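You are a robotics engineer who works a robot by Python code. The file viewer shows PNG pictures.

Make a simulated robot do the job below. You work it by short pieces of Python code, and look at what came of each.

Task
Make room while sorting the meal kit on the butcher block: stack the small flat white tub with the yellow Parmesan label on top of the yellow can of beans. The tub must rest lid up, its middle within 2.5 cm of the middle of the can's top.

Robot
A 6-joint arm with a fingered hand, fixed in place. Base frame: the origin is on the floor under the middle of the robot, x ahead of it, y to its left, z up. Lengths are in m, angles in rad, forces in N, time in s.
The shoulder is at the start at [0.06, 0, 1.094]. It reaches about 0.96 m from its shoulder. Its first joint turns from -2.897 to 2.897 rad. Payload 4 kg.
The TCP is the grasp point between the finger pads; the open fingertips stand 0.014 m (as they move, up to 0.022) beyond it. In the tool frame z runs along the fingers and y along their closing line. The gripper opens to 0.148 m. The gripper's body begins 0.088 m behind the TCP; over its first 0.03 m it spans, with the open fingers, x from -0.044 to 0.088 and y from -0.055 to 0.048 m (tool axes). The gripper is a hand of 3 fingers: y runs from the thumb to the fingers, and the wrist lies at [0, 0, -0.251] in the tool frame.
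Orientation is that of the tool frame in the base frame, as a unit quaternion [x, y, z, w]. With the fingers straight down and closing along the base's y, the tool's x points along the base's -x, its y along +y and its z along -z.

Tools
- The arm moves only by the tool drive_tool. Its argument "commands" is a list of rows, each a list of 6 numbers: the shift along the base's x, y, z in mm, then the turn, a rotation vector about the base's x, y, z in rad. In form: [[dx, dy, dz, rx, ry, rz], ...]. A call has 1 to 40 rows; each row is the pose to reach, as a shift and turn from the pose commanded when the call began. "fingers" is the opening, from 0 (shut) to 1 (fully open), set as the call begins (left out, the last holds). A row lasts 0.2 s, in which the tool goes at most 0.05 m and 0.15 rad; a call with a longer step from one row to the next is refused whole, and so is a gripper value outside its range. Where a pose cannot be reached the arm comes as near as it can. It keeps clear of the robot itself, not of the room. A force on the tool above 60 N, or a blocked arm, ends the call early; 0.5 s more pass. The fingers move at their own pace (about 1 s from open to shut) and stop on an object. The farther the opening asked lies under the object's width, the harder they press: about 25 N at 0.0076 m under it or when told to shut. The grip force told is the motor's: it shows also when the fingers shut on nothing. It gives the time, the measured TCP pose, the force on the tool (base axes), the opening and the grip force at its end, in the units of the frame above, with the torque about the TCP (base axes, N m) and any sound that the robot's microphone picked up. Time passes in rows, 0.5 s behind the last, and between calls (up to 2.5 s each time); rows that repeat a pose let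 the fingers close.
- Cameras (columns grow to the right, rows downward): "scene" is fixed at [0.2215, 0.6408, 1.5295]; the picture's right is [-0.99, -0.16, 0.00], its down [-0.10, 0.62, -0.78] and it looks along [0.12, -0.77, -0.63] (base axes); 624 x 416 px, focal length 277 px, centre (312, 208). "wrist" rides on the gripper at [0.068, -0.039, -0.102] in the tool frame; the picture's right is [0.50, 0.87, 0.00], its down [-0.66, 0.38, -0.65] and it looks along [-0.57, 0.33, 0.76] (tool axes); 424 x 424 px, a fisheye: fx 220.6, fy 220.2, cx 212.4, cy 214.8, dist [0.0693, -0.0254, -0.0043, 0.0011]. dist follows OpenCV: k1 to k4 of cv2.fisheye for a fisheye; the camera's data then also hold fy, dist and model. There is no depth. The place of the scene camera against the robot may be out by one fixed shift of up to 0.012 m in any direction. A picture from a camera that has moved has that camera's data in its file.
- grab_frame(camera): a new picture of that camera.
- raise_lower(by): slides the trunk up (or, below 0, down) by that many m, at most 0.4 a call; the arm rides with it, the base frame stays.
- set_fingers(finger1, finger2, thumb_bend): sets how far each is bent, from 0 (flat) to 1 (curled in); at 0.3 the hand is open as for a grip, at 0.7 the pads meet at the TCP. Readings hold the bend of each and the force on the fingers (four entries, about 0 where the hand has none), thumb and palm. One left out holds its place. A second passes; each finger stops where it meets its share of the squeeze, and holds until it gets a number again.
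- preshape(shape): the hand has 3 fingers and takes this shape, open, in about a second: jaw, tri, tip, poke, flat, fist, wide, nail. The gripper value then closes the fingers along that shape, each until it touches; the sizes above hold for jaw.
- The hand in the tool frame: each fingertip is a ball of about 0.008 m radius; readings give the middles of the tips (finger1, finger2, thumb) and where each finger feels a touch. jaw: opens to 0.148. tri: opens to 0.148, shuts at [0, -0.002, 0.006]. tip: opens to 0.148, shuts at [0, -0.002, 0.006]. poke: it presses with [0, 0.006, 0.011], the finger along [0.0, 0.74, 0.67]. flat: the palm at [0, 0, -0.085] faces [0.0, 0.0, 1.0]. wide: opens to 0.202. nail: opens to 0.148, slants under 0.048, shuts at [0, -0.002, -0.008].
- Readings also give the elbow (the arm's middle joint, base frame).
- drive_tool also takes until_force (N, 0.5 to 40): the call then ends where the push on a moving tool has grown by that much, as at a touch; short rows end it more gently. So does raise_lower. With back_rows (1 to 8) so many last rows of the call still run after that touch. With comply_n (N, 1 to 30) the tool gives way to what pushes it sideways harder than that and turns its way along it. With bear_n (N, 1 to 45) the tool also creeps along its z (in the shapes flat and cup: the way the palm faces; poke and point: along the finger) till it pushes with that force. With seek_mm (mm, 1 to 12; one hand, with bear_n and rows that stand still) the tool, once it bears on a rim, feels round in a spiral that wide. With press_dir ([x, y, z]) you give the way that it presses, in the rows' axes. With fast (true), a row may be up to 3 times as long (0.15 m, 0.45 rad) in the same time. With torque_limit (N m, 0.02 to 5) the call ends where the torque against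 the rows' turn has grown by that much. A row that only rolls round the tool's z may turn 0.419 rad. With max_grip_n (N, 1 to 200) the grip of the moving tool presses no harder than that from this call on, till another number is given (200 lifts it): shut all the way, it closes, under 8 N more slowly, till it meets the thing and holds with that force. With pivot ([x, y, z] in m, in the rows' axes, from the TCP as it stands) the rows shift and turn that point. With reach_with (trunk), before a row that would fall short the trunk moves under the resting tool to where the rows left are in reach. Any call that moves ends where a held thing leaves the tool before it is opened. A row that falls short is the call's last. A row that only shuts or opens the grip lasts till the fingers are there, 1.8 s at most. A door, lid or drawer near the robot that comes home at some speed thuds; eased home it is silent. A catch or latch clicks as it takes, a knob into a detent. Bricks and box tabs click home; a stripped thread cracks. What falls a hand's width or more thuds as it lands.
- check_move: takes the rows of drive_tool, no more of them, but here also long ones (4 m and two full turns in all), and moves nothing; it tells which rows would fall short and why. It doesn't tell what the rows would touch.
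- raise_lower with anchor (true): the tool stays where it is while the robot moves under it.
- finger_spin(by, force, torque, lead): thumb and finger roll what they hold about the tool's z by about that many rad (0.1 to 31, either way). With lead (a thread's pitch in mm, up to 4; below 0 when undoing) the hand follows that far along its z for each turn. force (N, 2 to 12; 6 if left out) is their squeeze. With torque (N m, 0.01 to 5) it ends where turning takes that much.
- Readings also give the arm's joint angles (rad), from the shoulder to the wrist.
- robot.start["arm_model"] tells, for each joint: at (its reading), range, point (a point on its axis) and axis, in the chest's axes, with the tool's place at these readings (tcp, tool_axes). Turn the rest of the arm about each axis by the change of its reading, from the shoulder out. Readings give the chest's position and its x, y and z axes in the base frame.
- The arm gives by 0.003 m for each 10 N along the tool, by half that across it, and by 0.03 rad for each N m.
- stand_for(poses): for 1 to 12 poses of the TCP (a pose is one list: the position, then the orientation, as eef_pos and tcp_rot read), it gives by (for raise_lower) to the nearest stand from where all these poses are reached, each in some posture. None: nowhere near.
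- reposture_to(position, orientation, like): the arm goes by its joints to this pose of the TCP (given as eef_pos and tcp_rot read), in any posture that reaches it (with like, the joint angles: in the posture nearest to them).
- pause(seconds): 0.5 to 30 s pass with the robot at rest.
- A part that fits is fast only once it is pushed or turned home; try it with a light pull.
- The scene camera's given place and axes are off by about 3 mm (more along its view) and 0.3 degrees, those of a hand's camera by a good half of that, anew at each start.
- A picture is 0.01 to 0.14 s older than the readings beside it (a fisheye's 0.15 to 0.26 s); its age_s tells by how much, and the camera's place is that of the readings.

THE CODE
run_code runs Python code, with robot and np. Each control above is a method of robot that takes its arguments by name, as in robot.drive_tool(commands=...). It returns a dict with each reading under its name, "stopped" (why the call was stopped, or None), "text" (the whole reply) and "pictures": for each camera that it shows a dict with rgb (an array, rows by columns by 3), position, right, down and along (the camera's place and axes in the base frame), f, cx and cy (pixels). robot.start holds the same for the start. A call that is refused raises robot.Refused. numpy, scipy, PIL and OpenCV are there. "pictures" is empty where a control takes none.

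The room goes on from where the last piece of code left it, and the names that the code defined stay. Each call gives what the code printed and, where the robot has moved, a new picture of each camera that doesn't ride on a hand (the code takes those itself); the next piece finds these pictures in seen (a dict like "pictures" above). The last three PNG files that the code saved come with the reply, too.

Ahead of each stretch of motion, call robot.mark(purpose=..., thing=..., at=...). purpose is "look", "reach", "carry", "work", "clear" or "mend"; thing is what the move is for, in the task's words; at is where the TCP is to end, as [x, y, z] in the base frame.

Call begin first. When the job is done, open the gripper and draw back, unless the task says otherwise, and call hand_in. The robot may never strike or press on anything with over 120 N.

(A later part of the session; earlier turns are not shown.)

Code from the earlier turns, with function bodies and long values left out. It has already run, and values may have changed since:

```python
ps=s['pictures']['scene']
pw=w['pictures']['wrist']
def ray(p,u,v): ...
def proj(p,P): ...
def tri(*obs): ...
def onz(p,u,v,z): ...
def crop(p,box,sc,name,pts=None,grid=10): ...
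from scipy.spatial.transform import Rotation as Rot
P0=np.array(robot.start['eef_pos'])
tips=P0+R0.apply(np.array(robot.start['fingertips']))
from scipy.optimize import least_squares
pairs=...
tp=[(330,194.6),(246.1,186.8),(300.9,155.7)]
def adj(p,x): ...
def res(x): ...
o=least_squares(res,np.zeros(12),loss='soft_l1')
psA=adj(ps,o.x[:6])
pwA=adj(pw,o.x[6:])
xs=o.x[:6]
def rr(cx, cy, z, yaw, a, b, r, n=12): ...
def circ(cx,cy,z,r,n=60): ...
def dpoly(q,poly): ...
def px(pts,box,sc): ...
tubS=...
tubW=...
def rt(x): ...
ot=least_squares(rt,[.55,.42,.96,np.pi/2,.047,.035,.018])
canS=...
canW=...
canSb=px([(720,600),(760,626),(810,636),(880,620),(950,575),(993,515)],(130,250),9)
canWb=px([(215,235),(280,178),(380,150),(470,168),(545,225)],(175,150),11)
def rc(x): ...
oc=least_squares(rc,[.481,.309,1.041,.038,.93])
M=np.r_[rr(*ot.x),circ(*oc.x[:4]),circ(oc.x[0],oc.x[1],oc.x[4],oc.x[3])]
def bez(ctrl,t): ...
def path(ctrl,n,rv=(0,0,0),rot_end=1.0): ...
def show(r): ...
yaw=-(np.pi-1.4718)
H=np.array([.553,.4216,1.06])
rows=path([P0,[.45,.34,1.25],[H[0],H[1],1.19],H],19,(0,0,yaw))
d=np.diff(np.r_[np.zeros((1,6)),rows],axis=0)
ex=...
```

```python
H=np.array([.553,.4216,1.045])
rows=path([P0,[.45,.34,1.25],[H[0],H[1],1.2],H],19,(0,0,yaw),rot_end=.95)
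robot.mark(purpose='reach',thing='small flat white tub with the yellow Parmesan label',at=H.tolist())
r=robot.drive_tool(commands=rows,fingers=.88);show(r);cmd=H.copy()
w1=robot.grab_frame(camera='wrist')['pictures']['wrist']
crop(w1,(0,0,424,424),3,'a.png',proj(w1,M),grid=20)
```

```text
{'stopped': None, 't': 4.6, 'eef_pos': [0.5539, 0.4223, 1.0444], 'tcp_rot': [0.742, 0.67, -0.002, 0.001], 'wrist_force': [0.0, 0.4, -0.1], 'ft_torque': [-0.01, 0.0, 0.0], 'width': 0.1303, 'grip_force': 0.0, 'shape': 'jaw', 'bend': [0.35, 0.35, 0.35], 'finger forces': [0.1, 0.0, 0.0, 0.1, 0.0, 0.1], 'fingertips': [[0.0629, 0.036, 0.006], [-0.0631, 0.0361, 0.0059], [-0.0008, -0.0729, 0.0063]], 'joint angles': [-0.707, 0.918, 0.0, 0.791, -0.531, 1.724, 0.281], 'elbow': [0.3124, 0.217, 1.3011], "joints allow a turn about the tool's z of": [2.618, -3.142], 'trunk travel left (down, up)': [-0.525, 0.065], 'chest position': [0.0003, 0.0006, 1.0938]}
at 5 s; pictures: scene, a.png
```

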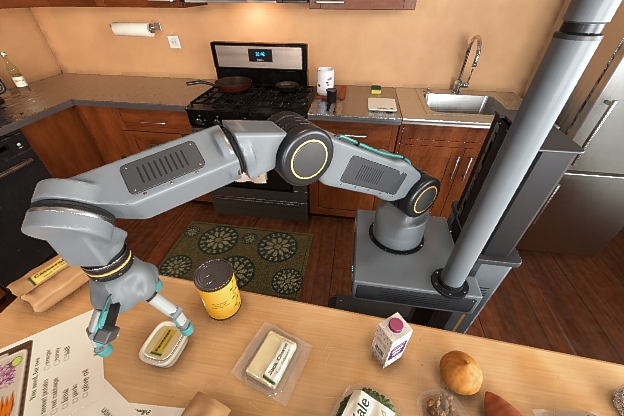

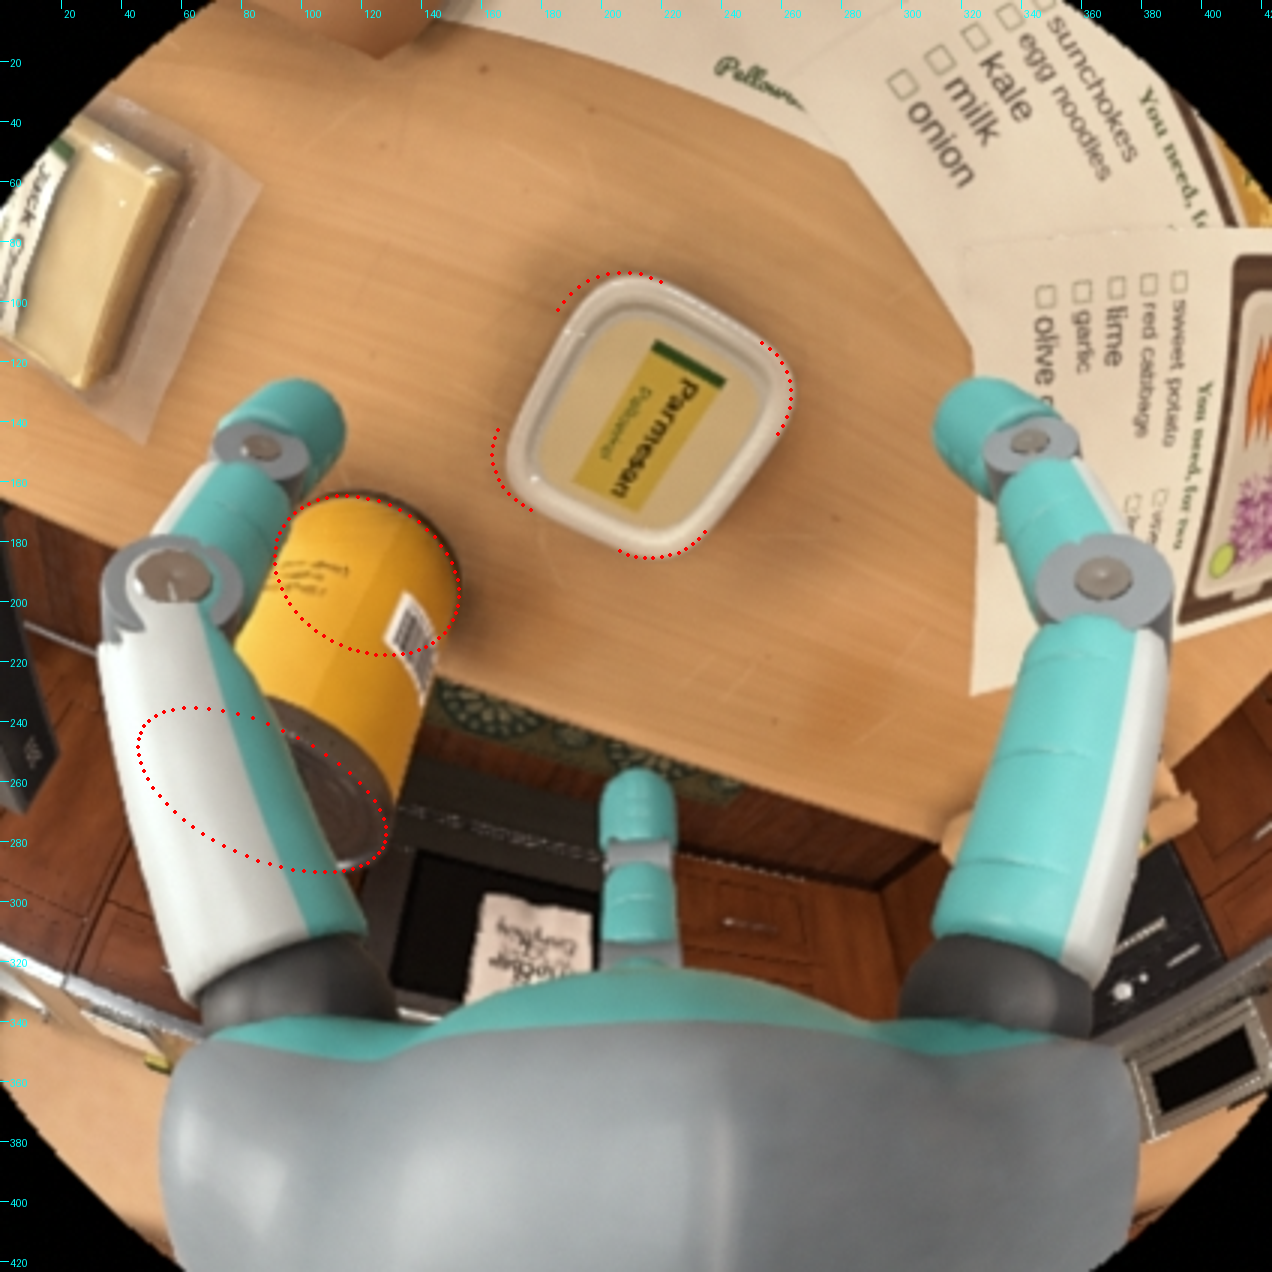

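```python
w1=robot.grab_frame(camera='wrist')['pictures']['wrist']
print({k:v for k,v in w1.items() if k!='rgb'})
crop(w1,(155,80,275,200),10,'a.png')
crop(w1,(60,150,170,300),8,'b.png')
crop(ps,(60,290,160,416),9,'c.png')
```

```text
{'position': array([0.5218, 0.493 , 1.1477]), 'right': array([ 0.9124,  0.4094, -0.0025]), 'down': array([ 0.3103, -0.6876,  0.6564]), 'along': array([ 0.267 , -0.5996, -0.7544]), 'f': 220.6, 'cx': 212.4, 'cy': 214.8, 'fy': 220.2, 'dist': array([ 0.0693, -0.0254, -0.0043,  0.0011]), 'model': 'fisheye', 'age_s': 0.208}
at 5 s; pictures: a.png, b.png, c.png
```

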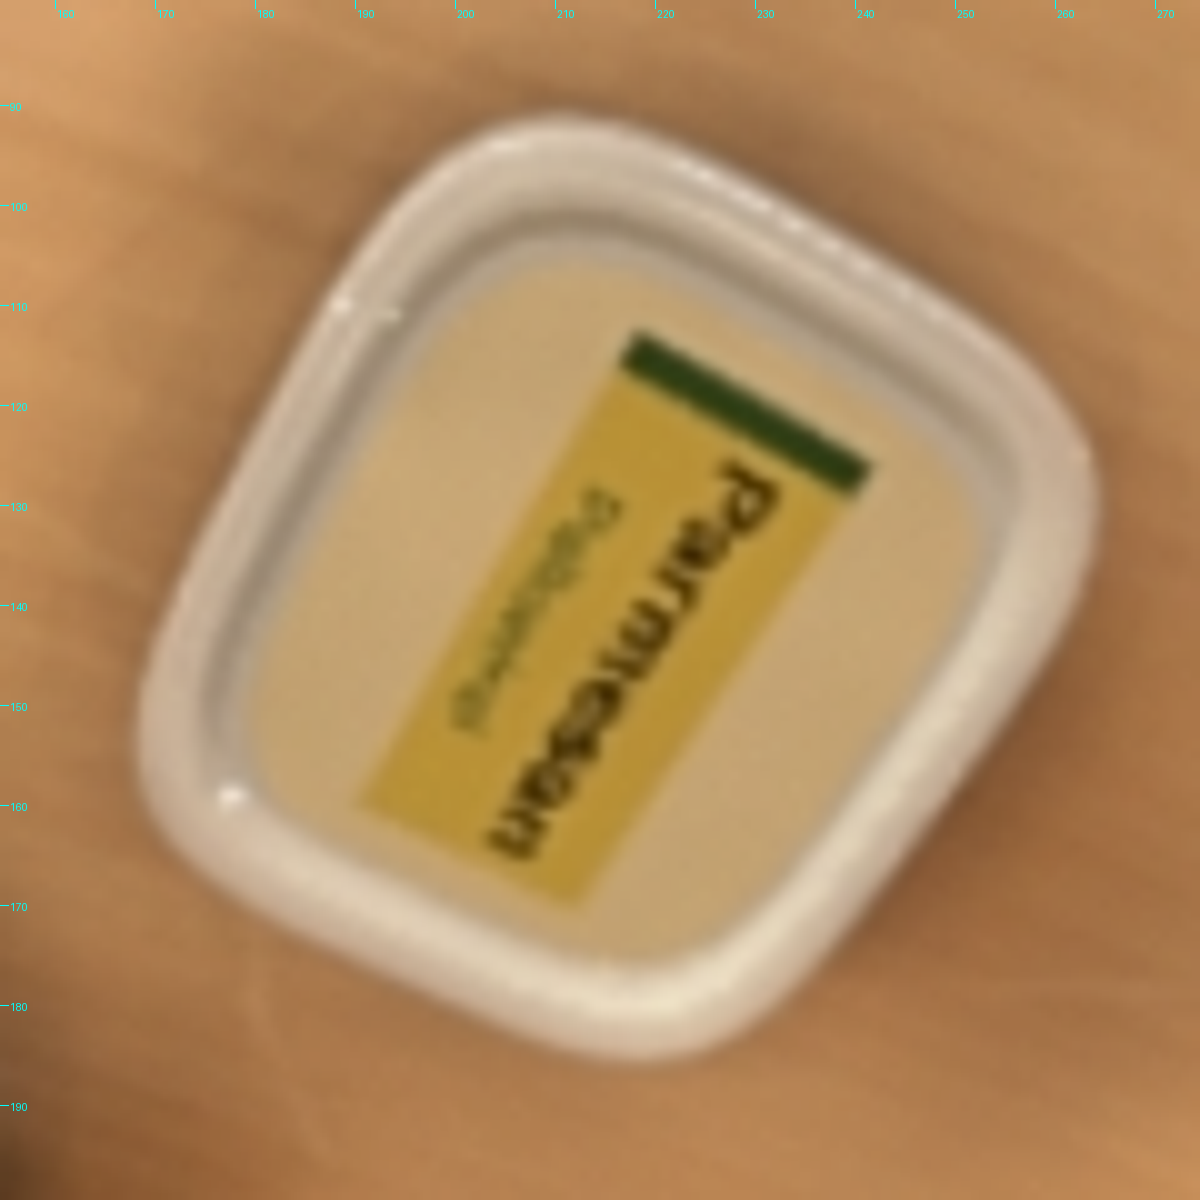

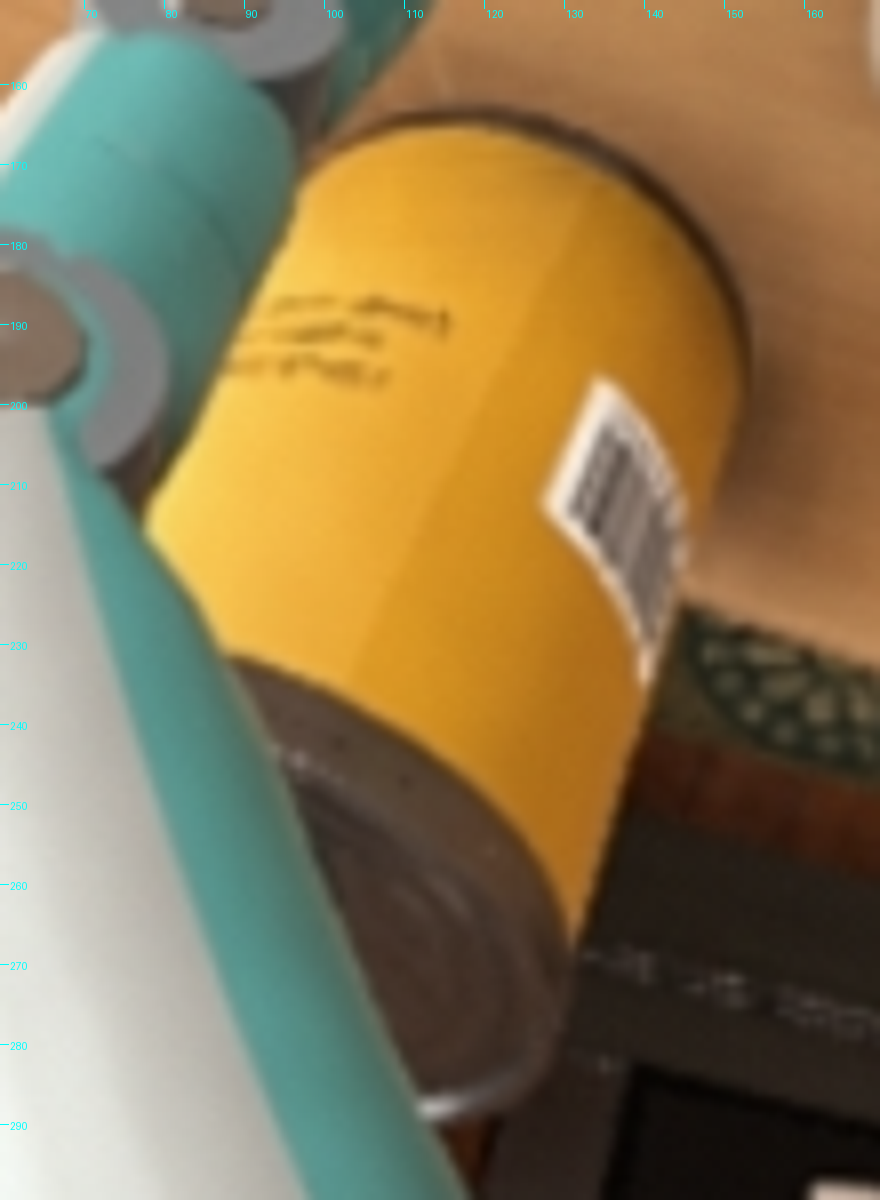

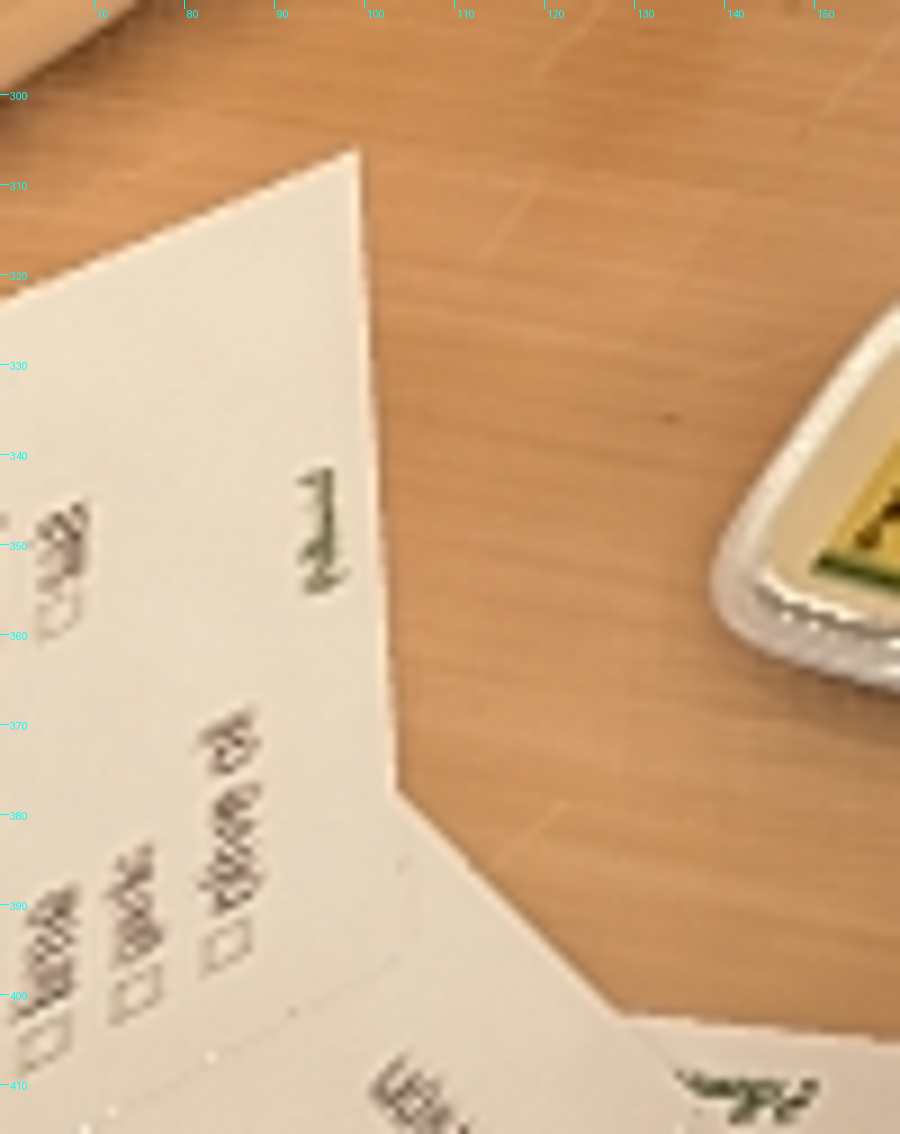

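```python
def adjw(p,x):
    B=np.array([p['right'],p['down'],p['along']]).T
    return adj(p,np.r_[B@x[:3],B@x[3:6]])
# (scene, wrist0, wrist1)
T=[((395.5,324.3),(369.7,55.6),None),
 ((99.4,305.8),(177.5,255.5),(323,231.3)),
 ((103.7,377.5),(236,247.3),(323.6,116)),
 ((128.3,402),(257.5,236.7),(281.7,53)),
 ((155.3,353.2),(241,230.7),(229,120.7)),
 ((133.8,335.8),None,(278.3,172.5)),
 ((264.8,321),(246.3,147.7),(47.7,147.7)),
 ((312,345.2),(292.8,112.7),None),
 ((230,372),(276.3,183.3),(87.3,60.5)),
 ((285,406.2),(320.7,152.8),None)]
tubW1=px([(560,110),(470,140),(380,225),(290,370),(200,540),(145,670),(135,760),(170,850),(260,915),(400,985),(540,1043),(650,1062),(740,1035),(830,950),(950,795),(1060,630),(1101,510),(1080,415),(1010,335),(880,250),(740,168),(650,125)],(155,80),10)
canW1b=px([(330,140),(400,112),(480,104),(570,124),(650,175),(720,260),(752,350)],(60,150),8)
canW1t=px([(440,1118),(510,1106),(555,1050),(560,985),(530,905),(460,825),(370,762),(290,722)],(60,150),8)
def cams(x): return adj(ps,x[:6]),adjw(pw,x[6:12]),adj(adjw(w1,x[6:12]),x[12:18])
def resall(x):
    C=cams(x);r=[]
    for t in T:
        ob=[(c,*u) for c,u in zip(C,t) if u is not None];X,_=tri(*ob)
        for c,u,v in ob:r+=list((proj(c,X)[0]-(u,v))/.7)
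    r+=list(((proj(C[0],tips)-np.array(tp))/1.5).ravel())
    P=rr(*x[18:25]);r+=list(dpoly(tubS,proj(C[0],P)))+list(dpoly(tubW,proj(C[1],P)))+list(dpoly(tubW1,proj(C[2],P)))
    c=x[25:];Tt=circ(*c[:4]);B=circ(c[0],c[1],c[4],c[3])
    for q,cc,S in((canS,0,Tt),(canW,1,Tt),(canSb,0,B),(canWb,1,B),(canW1b,2,B),(canW1t,2,Tt)): r+=list(dpoly(q,proj(C[cc],S)))
    r+=list(x[:3]/.008)+list(x[3:6]/.004)+list(x[6:9]/.0015)+list(x[9:12]/.003)+list(x[12:15]/.0006)+list(x[15:18]/.002)
    return np.array(r)
oa=least_squares(resall,np.r_[xs,np.zeros(12),ot.x,oc.x],loss='soft_l1',x_scale=.01,max_nfev=60)
X_=oa.x;print(X_[:18].round(4),'\ntub',X_[18:25].round(4),'\ncan',X_[25:].round(4),np.abs(resall(X_)).max(),resall(X_).std())
C=cams(X_)
for t in T: print(tri(*[(c,*u) for c,u in zip(C,t) if u is not None])[0].round(4))
M=np.r_[rr(*X_[18:25]),circ(*X_[25:29]),circ(X_[25],X_[26],X_[29],X_[28])]
crop(w1,(40,70,280,300),5,'a.png',proj(C[2],M));crop(ps,(130,250,250,375),9,'b.png',proj(C[0],M))
```

```text
[ 0.0003 -0.0035 -0.012   0.0022 -0.0001 -0.0056 -0.0001  0.     -0.0007
  0.0004  0.0023 -0.0009 -0.     -0.     -0.     -0.     -0.0003  0.0023] 
tub [0.5564 0.422  0.9555 1.4772 0.043  0.0367 0.0217] 
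can [0.4814 0.3105 1.0443 0.041  0.9326] 2.279645871494418 0.4623544908676728
[0.1128 0.3643 1.042 ]
[0.7661 0.3597 0.9312]
[0.6468 0.4934 0.9306]
[0.5769 0.5225 0.9285]
[0.5582 0.4473 0.9593]
[0.6401 0.4126 0.934 ]
[0.3746 0.3377 0.9327]
[0.2629 0.373  0.9303]
[0.4111 0.449  0.9321]
[0.294  0.4861 0.9292]
at 5 s; pictures: a.png, b.png
```

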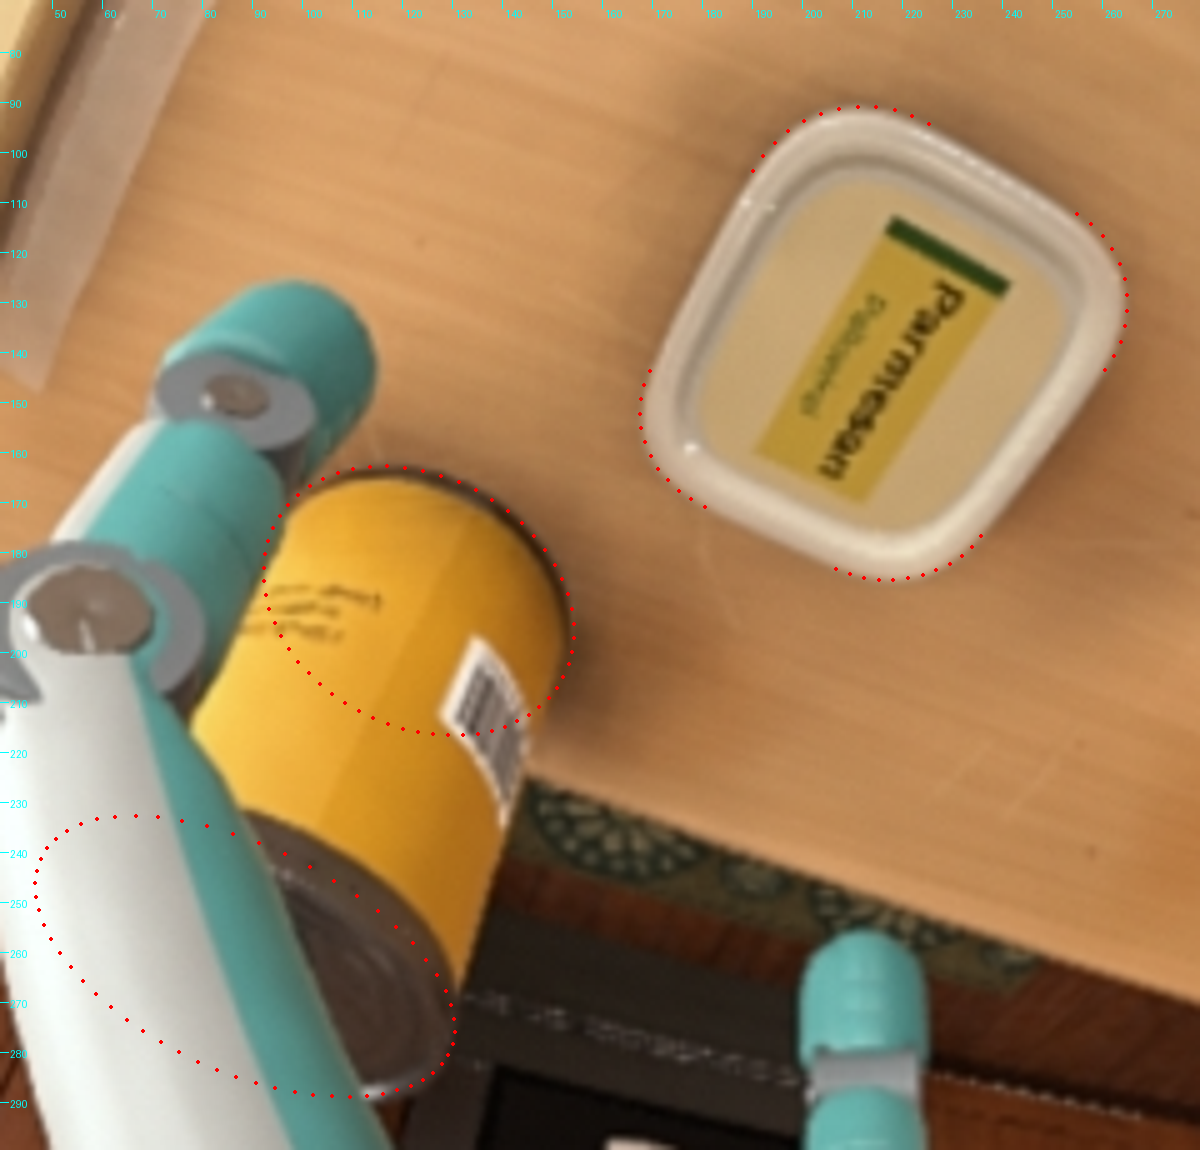

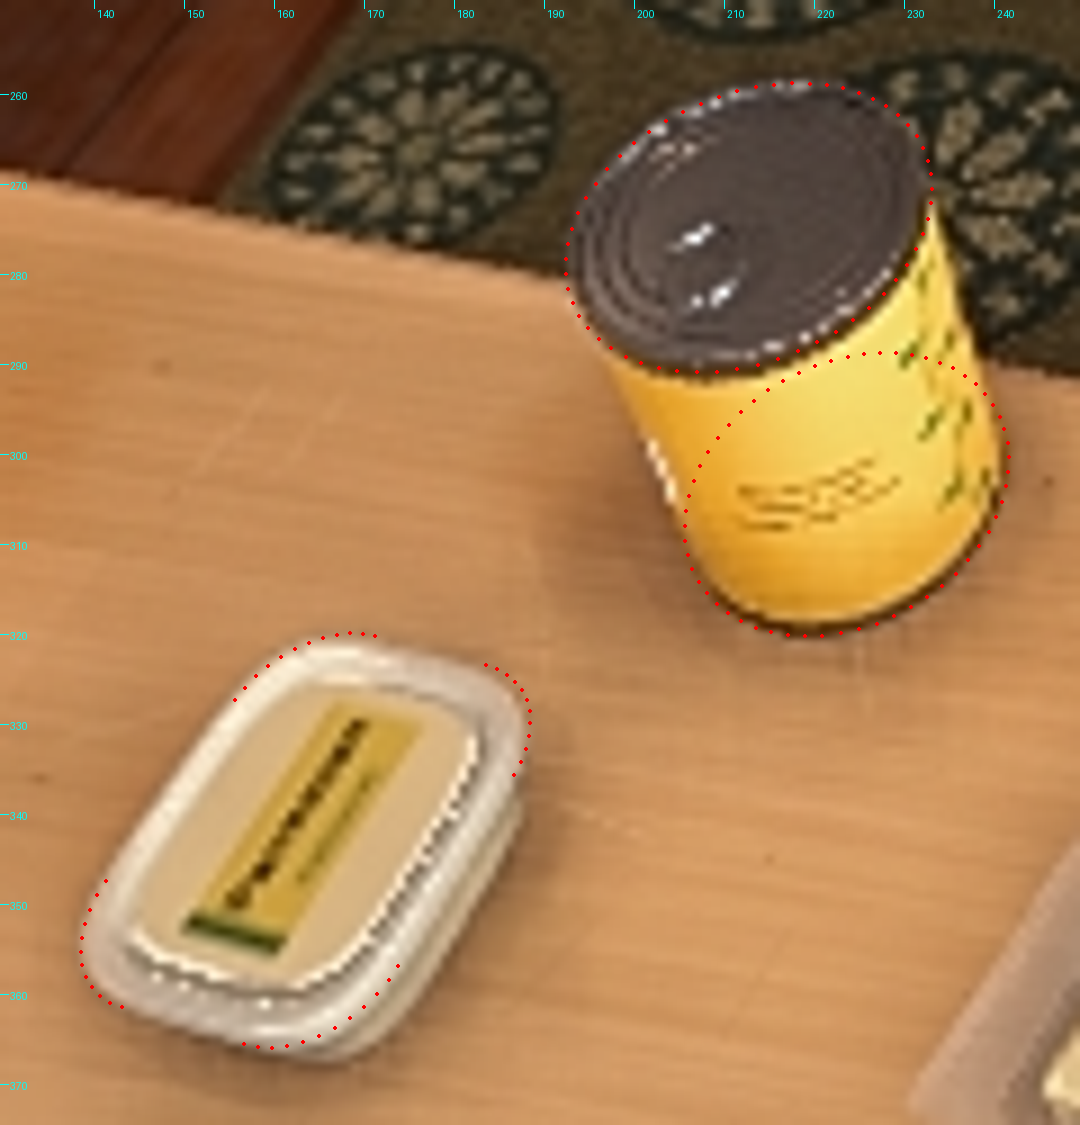

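```python
G=np.array([.5605,.421,.9495])
robot.mark(purpose='reach',thing='small flat white tub with the yellow Parmesan label',at=G.tolist())
r=robot.drive_tool(commands=path([cmd,[G[0],G[1],1.01],G],7));show(r);cmd=G.copy()
w2=robot.grab_frame(camera='wrist')['pictures']['wrist']
crop(w2,(0,0,424,424),2,'a.png',proj(adjw(w2,X_[6:12]),M),grid=20)
if r['stopped'] is None and np.linalg.norm(r['wrist_force'])<3:
    r=robot.drive_tool(commands=[[0]*6],fingers=0,max_grip_n=10);show(r)
    w3=robot.grab_frame(camera='wrist')['pictures']['wrist']
    crop(w3,(0,0,424,424),3,'b.png',proj(adjw(w3,X_[6:12]),M),grid=20)
```

```text
{'stopped': None, 't': 7.4, 'eef_pos': [0.5602, 0.4226, 0.9502], 'tcp_rot': [0.743, 0.67, -0.001, 0.001], 'wrist_force': [-0.4, -0.1, 0.3], 'ft_torque': [0.0, -0.02, -0.03], 'width': 0.1303, 'grip_force': 0.0, 'shape': 'jaw', 'bend': [0.35, 0.35, 0.35], 'finger forces': [0.0, 0.0, 0.0, 0.1, 0.0, 0.0], 'fingertips': [[0.0629, 0.036, 0.006], [-0.0631, 0.0361, 0.0059], [-0.0008, -0.0729, 0.0063]], 'joint angles': [-0.7, 0.991, 0.0, 0.939, -0.414, 1.436, 0.391], 'elbow': [0.3267, 0.225, 1.2763], "joints allow a turn about the tool's z of": [2.618, -3.316], 'trunk travel left (down, up)': [-0.525, 0.065], 'chest position': [0.0004, 0.0006, 1.0938]}
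{'stopped': None, 't': 11.0, 'eef_pos': [0.5605, 0.4225, 0.9499], 'tcp_rot': [0.743, 0.67, -0.001, 0.001], 'wrist_force': [0.8, -1.2, 0.3], 'mean force': [0.15, 0.14, -0.13], 'ft_torque': [-0.01, 0.01, -0.02], 'width': 0.0742, 'grip_force': 9.7, 'shape': 'jaw', 'bend': [0.55, 0.55, 0.45], 'finger forces': [7.6, 8.3, 0.0, 0.0, 10.3, 0.0], 'fingertips': [[0.0308, 0.0184, 0.0052], [-0.0302, 0.0188, 0.0045], [0.0002, -0.0544, 0.0059]], 'touch': [[0.0305, 0.0151, 0.0007], [-0.0267, 0.0171, 0.0032], [0.0002, -0.0502, -0.0043]], 'joint angles': [-0.7, 0.991, 0.0, 0.939, -0.415, 1.436, 0.391], 'elbow': [0.3267, 0.225, 1.2763], "joints allow a turn about the tool's z of": [2.618, -3.316], 'trunk travel left (down, up)': [-0.525, 0.065], 'chest position': [0.0004, 0.0006, 1.0938]}
at 11 s; pictures: scene, a.png, b.png
```

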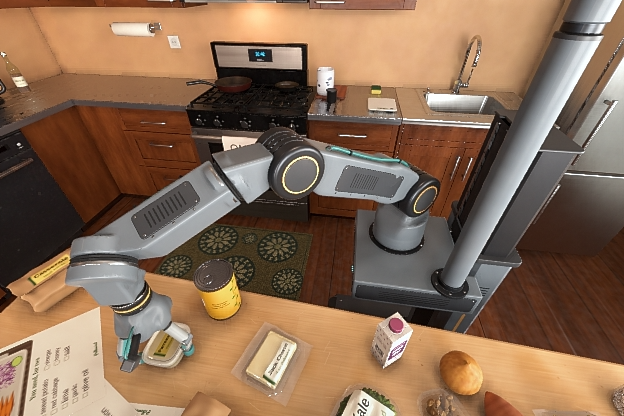

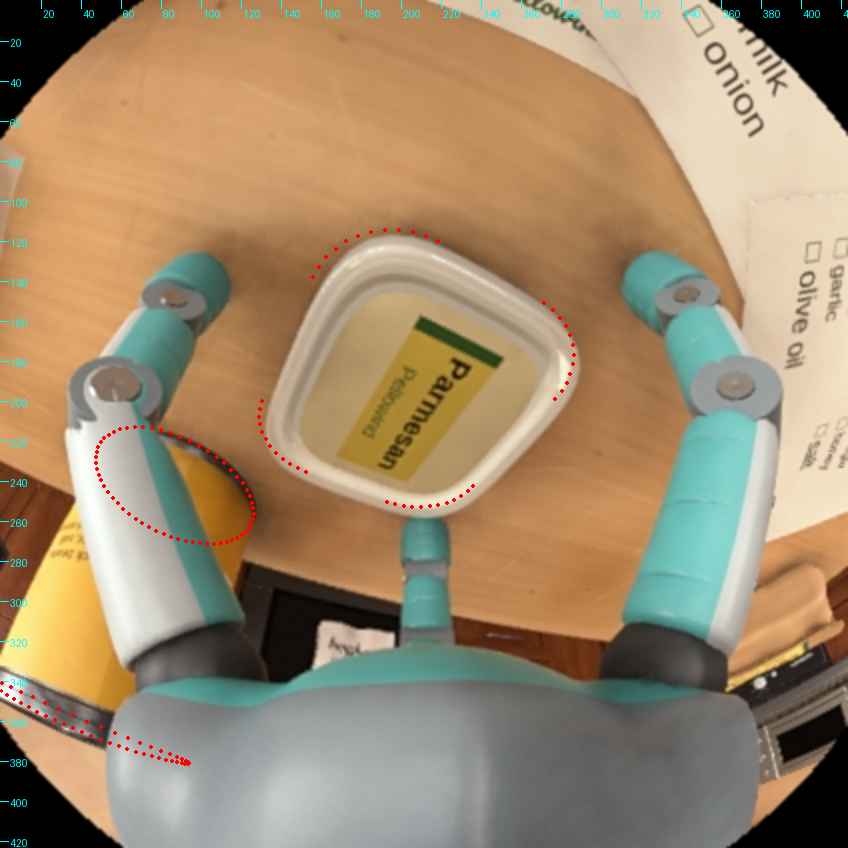

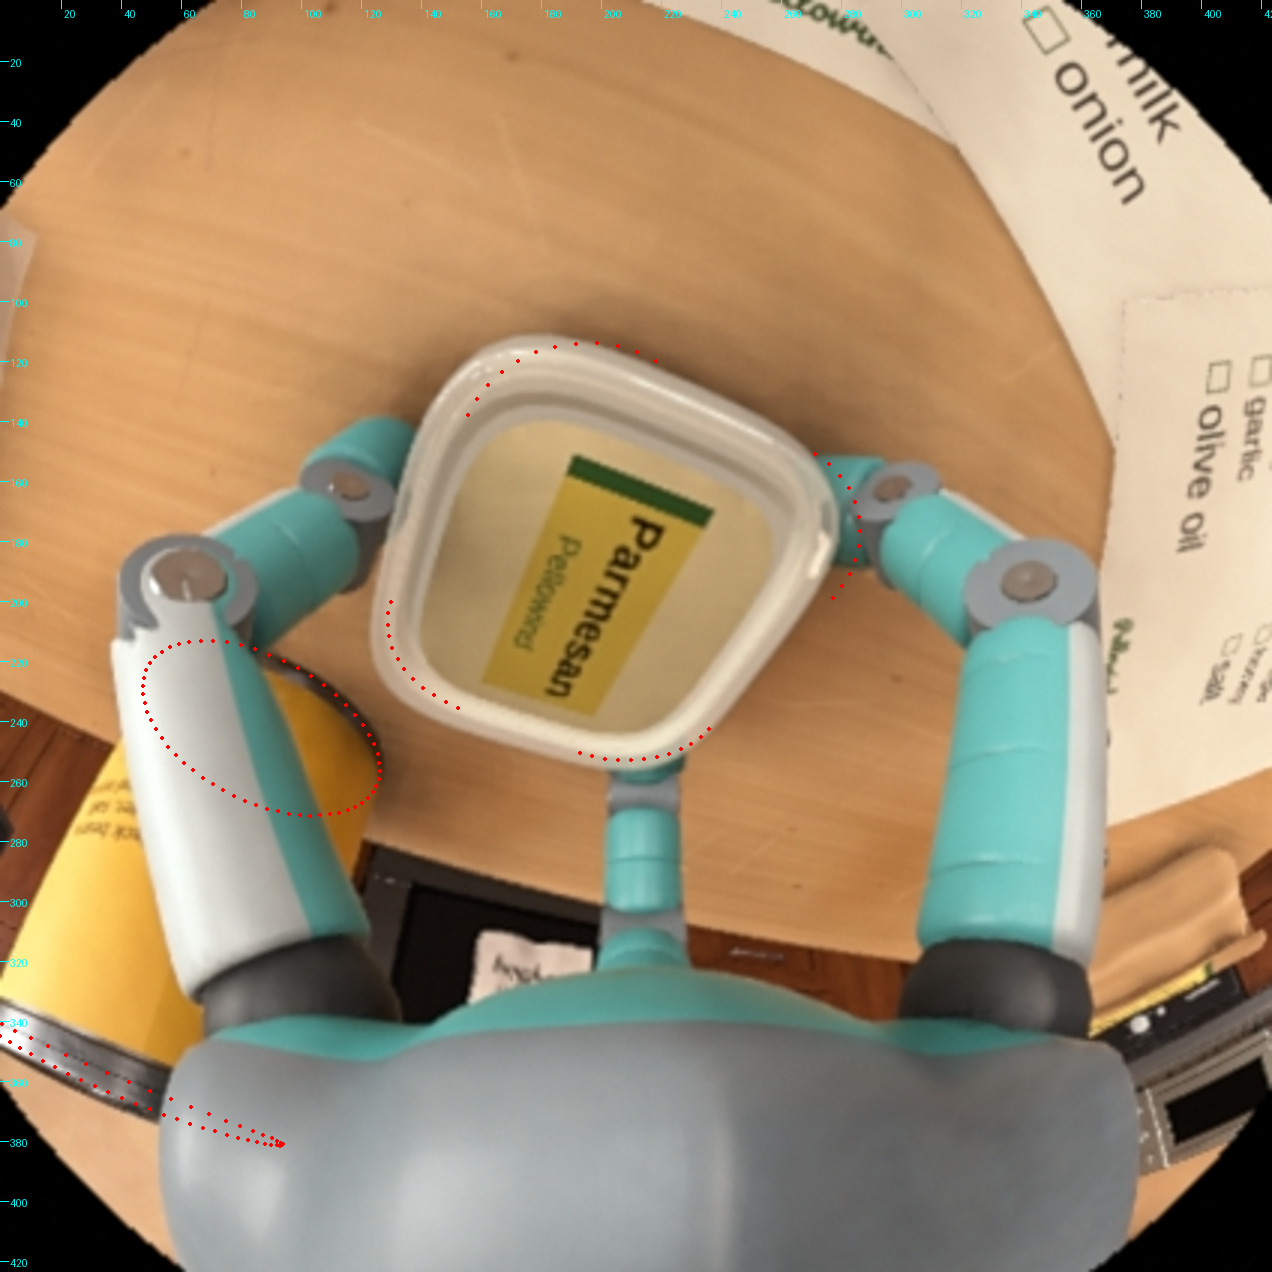

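```python
crop(w2,(115,100,300,270),6,'a.png');crop(w3,(115,100,300,270),6,'b.png')
s3=robot.grab_frame(camera='scene')['pictures']['scene']
crop(s3,(100,250,250,385),8,'c.png')
```

```text
at 11 s; pictures: a.png, b.png, c.png
```

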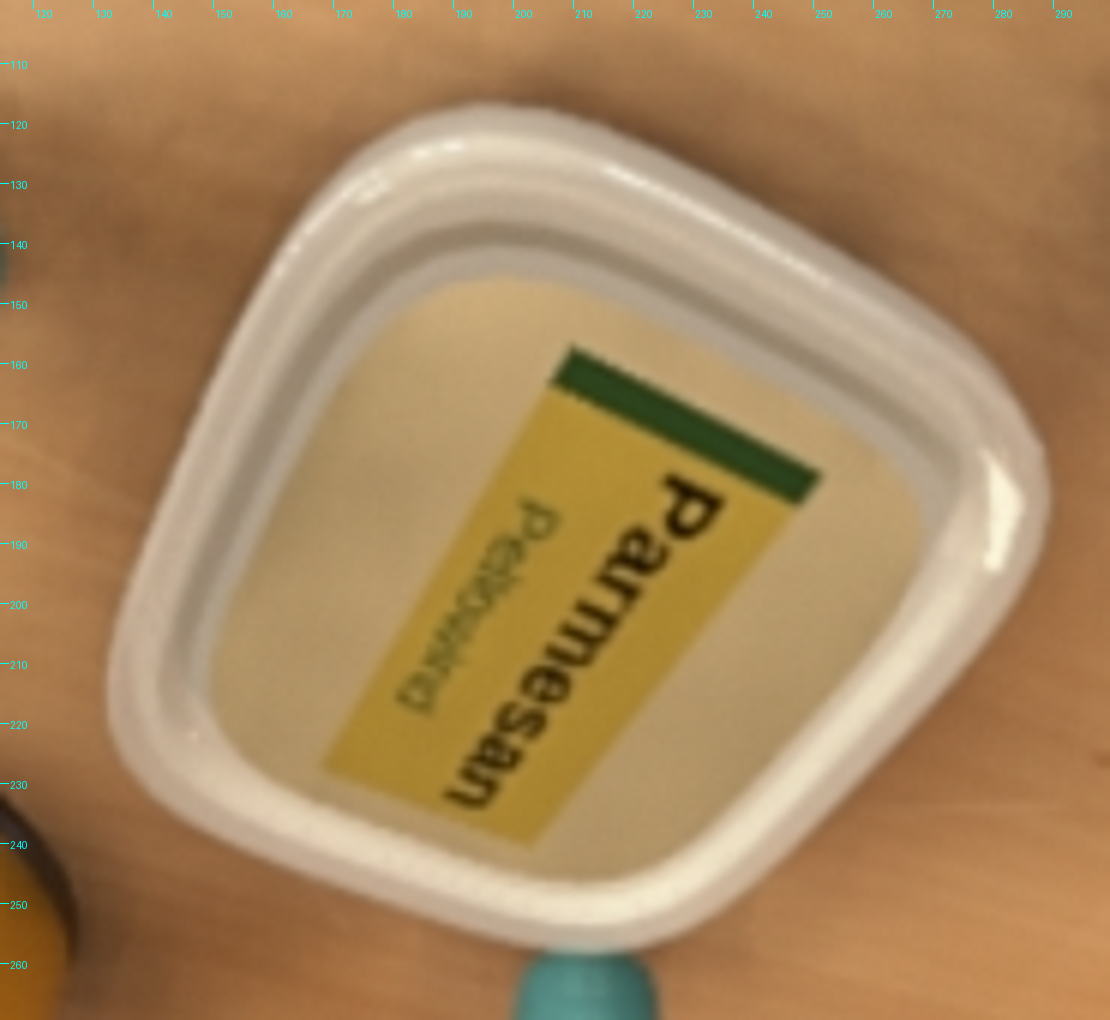

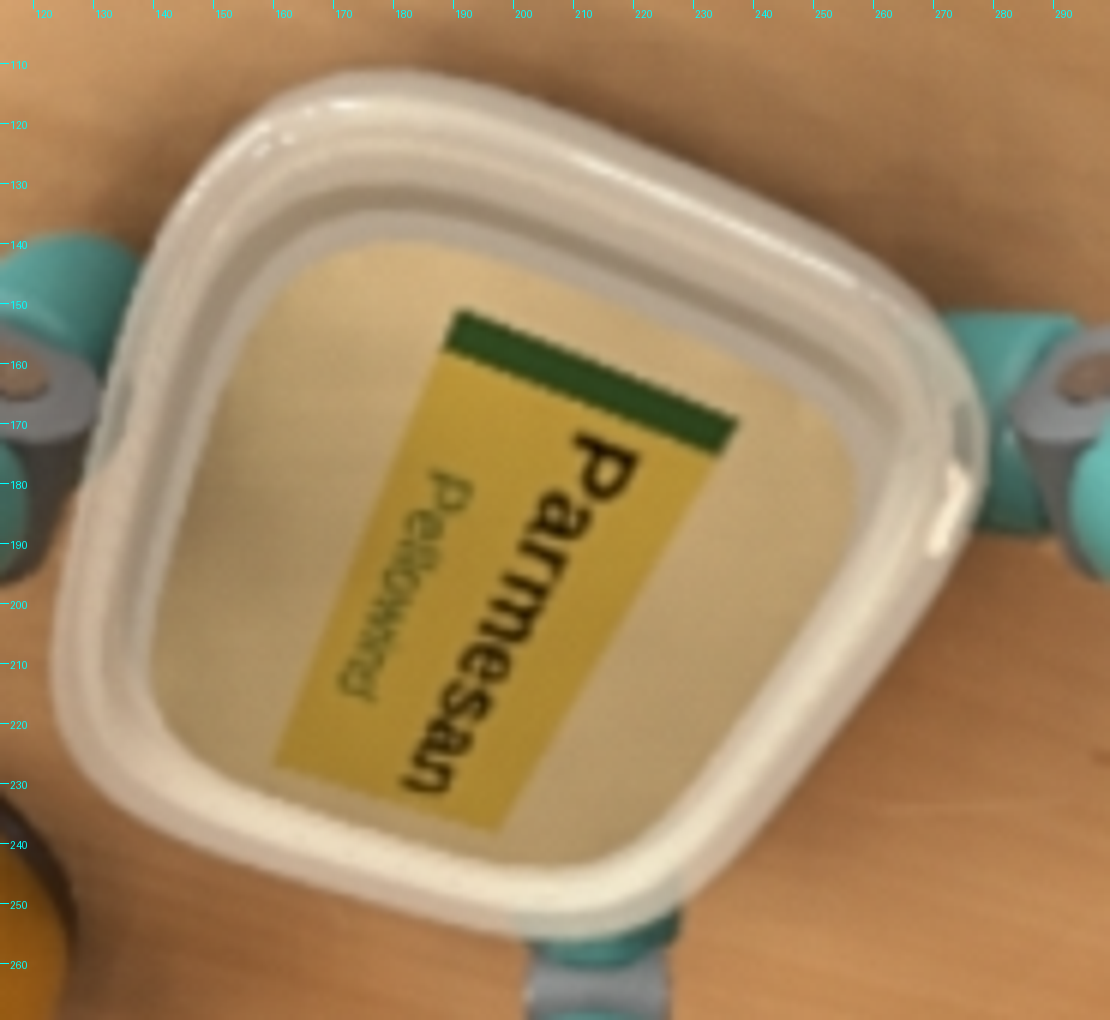

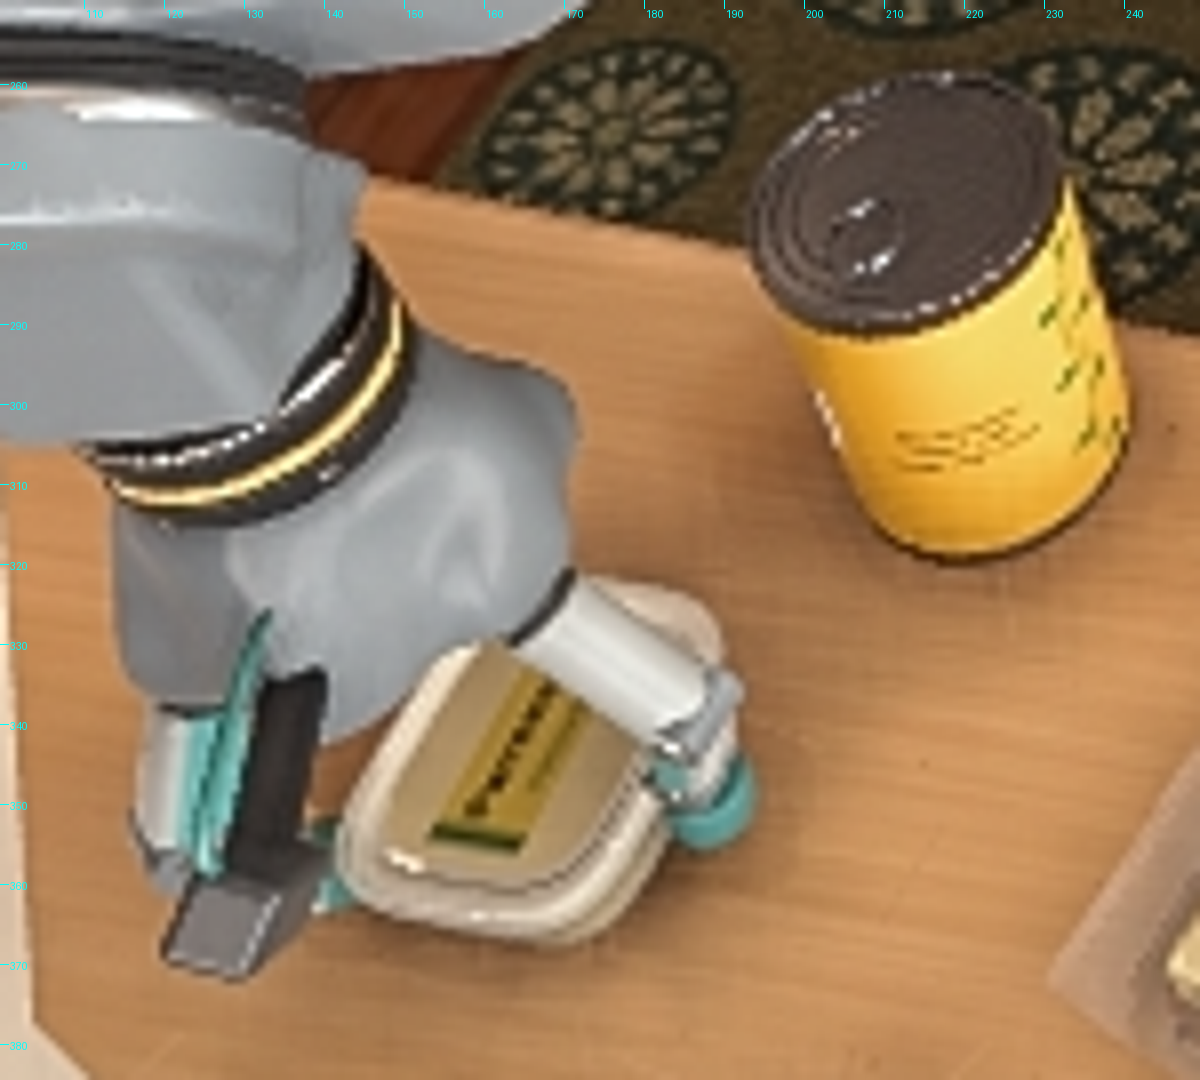

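```python
L1=px([(637,328),(875,464),(578,912),(358,802)],(155,80),10)
L2=px([(572,344),(824,474),(529,851),(320,766)],(115,100),6)
L3=px([(458,307),(741,421),(498,834),(272,765)],(115,100),6)
W2=adjw(w2,X_[6:12]);W3=adjw(w3,X_[6:12])
Lw=np.array([tri((C[2],*a),(W2,*b))[0] for a,b in zip(L1,L2)]);print(Lw.round(4),Lw.mean(0))
zl=Lw[:,2].mean();Lw=np.array([onz(W2,*b,zl) for b in L2]);c0=Lw.mean(0);Lloc=Lw-c0;print(c0)
tubW2=px([(490,100),(400,128),(300,215),(210,385),(135,560),(106,690),(130,780),(210,835),(400,912),(570,953),(680,935),(790,845),(950,680),(1030,575),(1050,480),(1010,385),(900,290),(750,195),(600,120)],(115,100),6)
def rt2(x):
    P=rr(*x);return np.r_[dpoly(tubW1,proj(C[2],P)),dpoly(tubW2,proj(W2,P))]
o2=least_squares(rt2,X_[18:25]);print('tub',o2.x.round(4))
def labelpose(W,L,guess):
    f=lambda x:(proj(W,Rot.from_rotvec(x[3:]).apply(Lloc)+x[:3])-L).ravel()
    o=least_squares(f,np.r_[guess,0,0,0]);return o.x,f(o.x)
print(labelpose(W3,L3,c0))
```

```text
[[0.5465 0.4519 0.9656]
 [0.5688 0.4504 0.9671]
 [0.5653 0.3987 0.9647]
 [0.5424 0.4    0.9631]] [0.55572744 0.42523964 0.96513328]
[0.55679128 0.42580066 0.96513328]
tub [0.5562 0.425  0.9636 1.4681 0.0417 0.0348 0.0213]
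(array([0.55039006, 0.426945  , 0.96675407, 0.00981603, 0.01800755,
       0.09151815]), array([-0.07203021,  0.24129456,  0.14651645, -0.25591969, -0.20222539,
        0.18738792,  0.1194122 , -0.17497754]))
at 11 s; pictures: none, as the robot has not moved
```

```python
can=np.array([.4812,.3102,1.044]);off=np.array([-.0095,.0015,-.019])
A=np.array([can[0]-off[0],can[1]-off[1]-.001,1.079])
ctrl=[cmd,cmd+[0,0,.09],cmd+[0,0,.19],[A[0]+.005,A[1]+.008,1.15],A]
rows=path(ctrl,16)
ok=True
for q in rows:
    c=cmd+np.array(q[:3])/1000+off;dh=np.linalg.norm(c[:2]-can[:2]);print(c.round(3),'gap h',round(dh-.041-.05,3),'gap z',round(c[2]-can[2],3))
    if dh-.091<.015 and c[2]-can[2]<.012: ok=False
print(ok)
if ok:
    robot.mark(purpose='carry',thing='small flat white tub with the yellow Parmesan label',at=[A[0],A[1],1.063])
    r=robot.drive_tool(commands=rows);show(r);cmd=A.copy()
    w4=robot.grab_frame(camera='wrist')['pictures']['wrist'];W4=adjw(w4,X_[6:12])
    s4=robot.grab_frame(camera='scene')['pictures']['scene']
    Mc=np.r_[circ(*X_[25:29]),circ(X_[25],X_[26],X_[29],X_[28])]
    crop(w4,(0,0,424,424),3,'a.png',proj(W4,Mc),grid=20);crop(w4,(115,100,300,270),6,'b.png');crop(s4,(150,210,270,330),9,'c.png',proj(C[0],Mc))
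```

```text
[0.551 0.422 0.933] gap h 0.041 gap z -0.111
[0.551 0.422 0.941] gap h 0.041 gap z -0.103
[0.551 0.422 0.954] gap h 0.041 gap z -0.09
[0.551 0.422 0.972] gap h 0.041 gap z -0.072
[0.55  0.421 0.993] gap h 0.039 gap z -0.051
[0.548 0.417 1.017] gap h 0.035 gap z -0.027
[0.544 0.411 1.042] gap h 0.028 gap z -0.002
[0.537 0.401 1.067] gap h 0.015 gap z 0.023
[0.528 0.385 1.087] gap h -0.003 gap z 0.043
[0.515 0.365 1.099] gap h -0.027 gap z 0.055
[0.503 0.344 1.101] gap h -0.051 gap z 0.057
[0.492 0.327 1.094] gap h -0.071 gap z 0.05
[0.486 0.316 1.082] gap h -0.083 gap z 0.038
[0.483 0.311 1.07 ] gap h -0.089 gap z 0.026
[0.481 0.31  1.063] gap h -0.09 gap z 0.019
[0.481 0.309 1.06 ] gap h -0.09 gap z 0.016
True
{'stopped': None, 't': 14.7, 'eef_pos': [0.4907, 0.3079, 1.0795], 'tcp_rot': [0.743, 0.67, -0.001, 0.001], 'wrist_force': [0.2, -0.7, 0.2], 'ft_torque': [0.01, -0.01, 0.0], 'width': 0.0722, 'grip_force': 10.3, 'shape': 'jaw', 'bend': [0.56, 0.57, 0.45], 'finger forces': [7.1, 8.0, 0.1, 0.0, 9.7, 0.0], 'fingertips': [[0.0295, 0.0175, 0.0045], [-0.0279, 0.0178, 0.0045], [0.0002, -0.0526, 0.0053]], 'touch': [[0.0285, 0.0142, 0.0007], [-0.024, 0.0148, 0.0025], [0.0005, -0.0492, -0.0094]], 'joint angles': [-0.62, 0.517, 0.0, 1.447, -0.4, 1.395, 0.328], 'elbow': [0.244, 0.1317, 1.4156], "joints allow a turn about the tool's z of": [2.618, -3.316], 'trunk travel left (down, up)': [-0.525, 0.065], 'chest position': [0.0001, 0.0002, 1.0938]}
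at 15 s; pictures: scene, a.png, b.png, c.png
```

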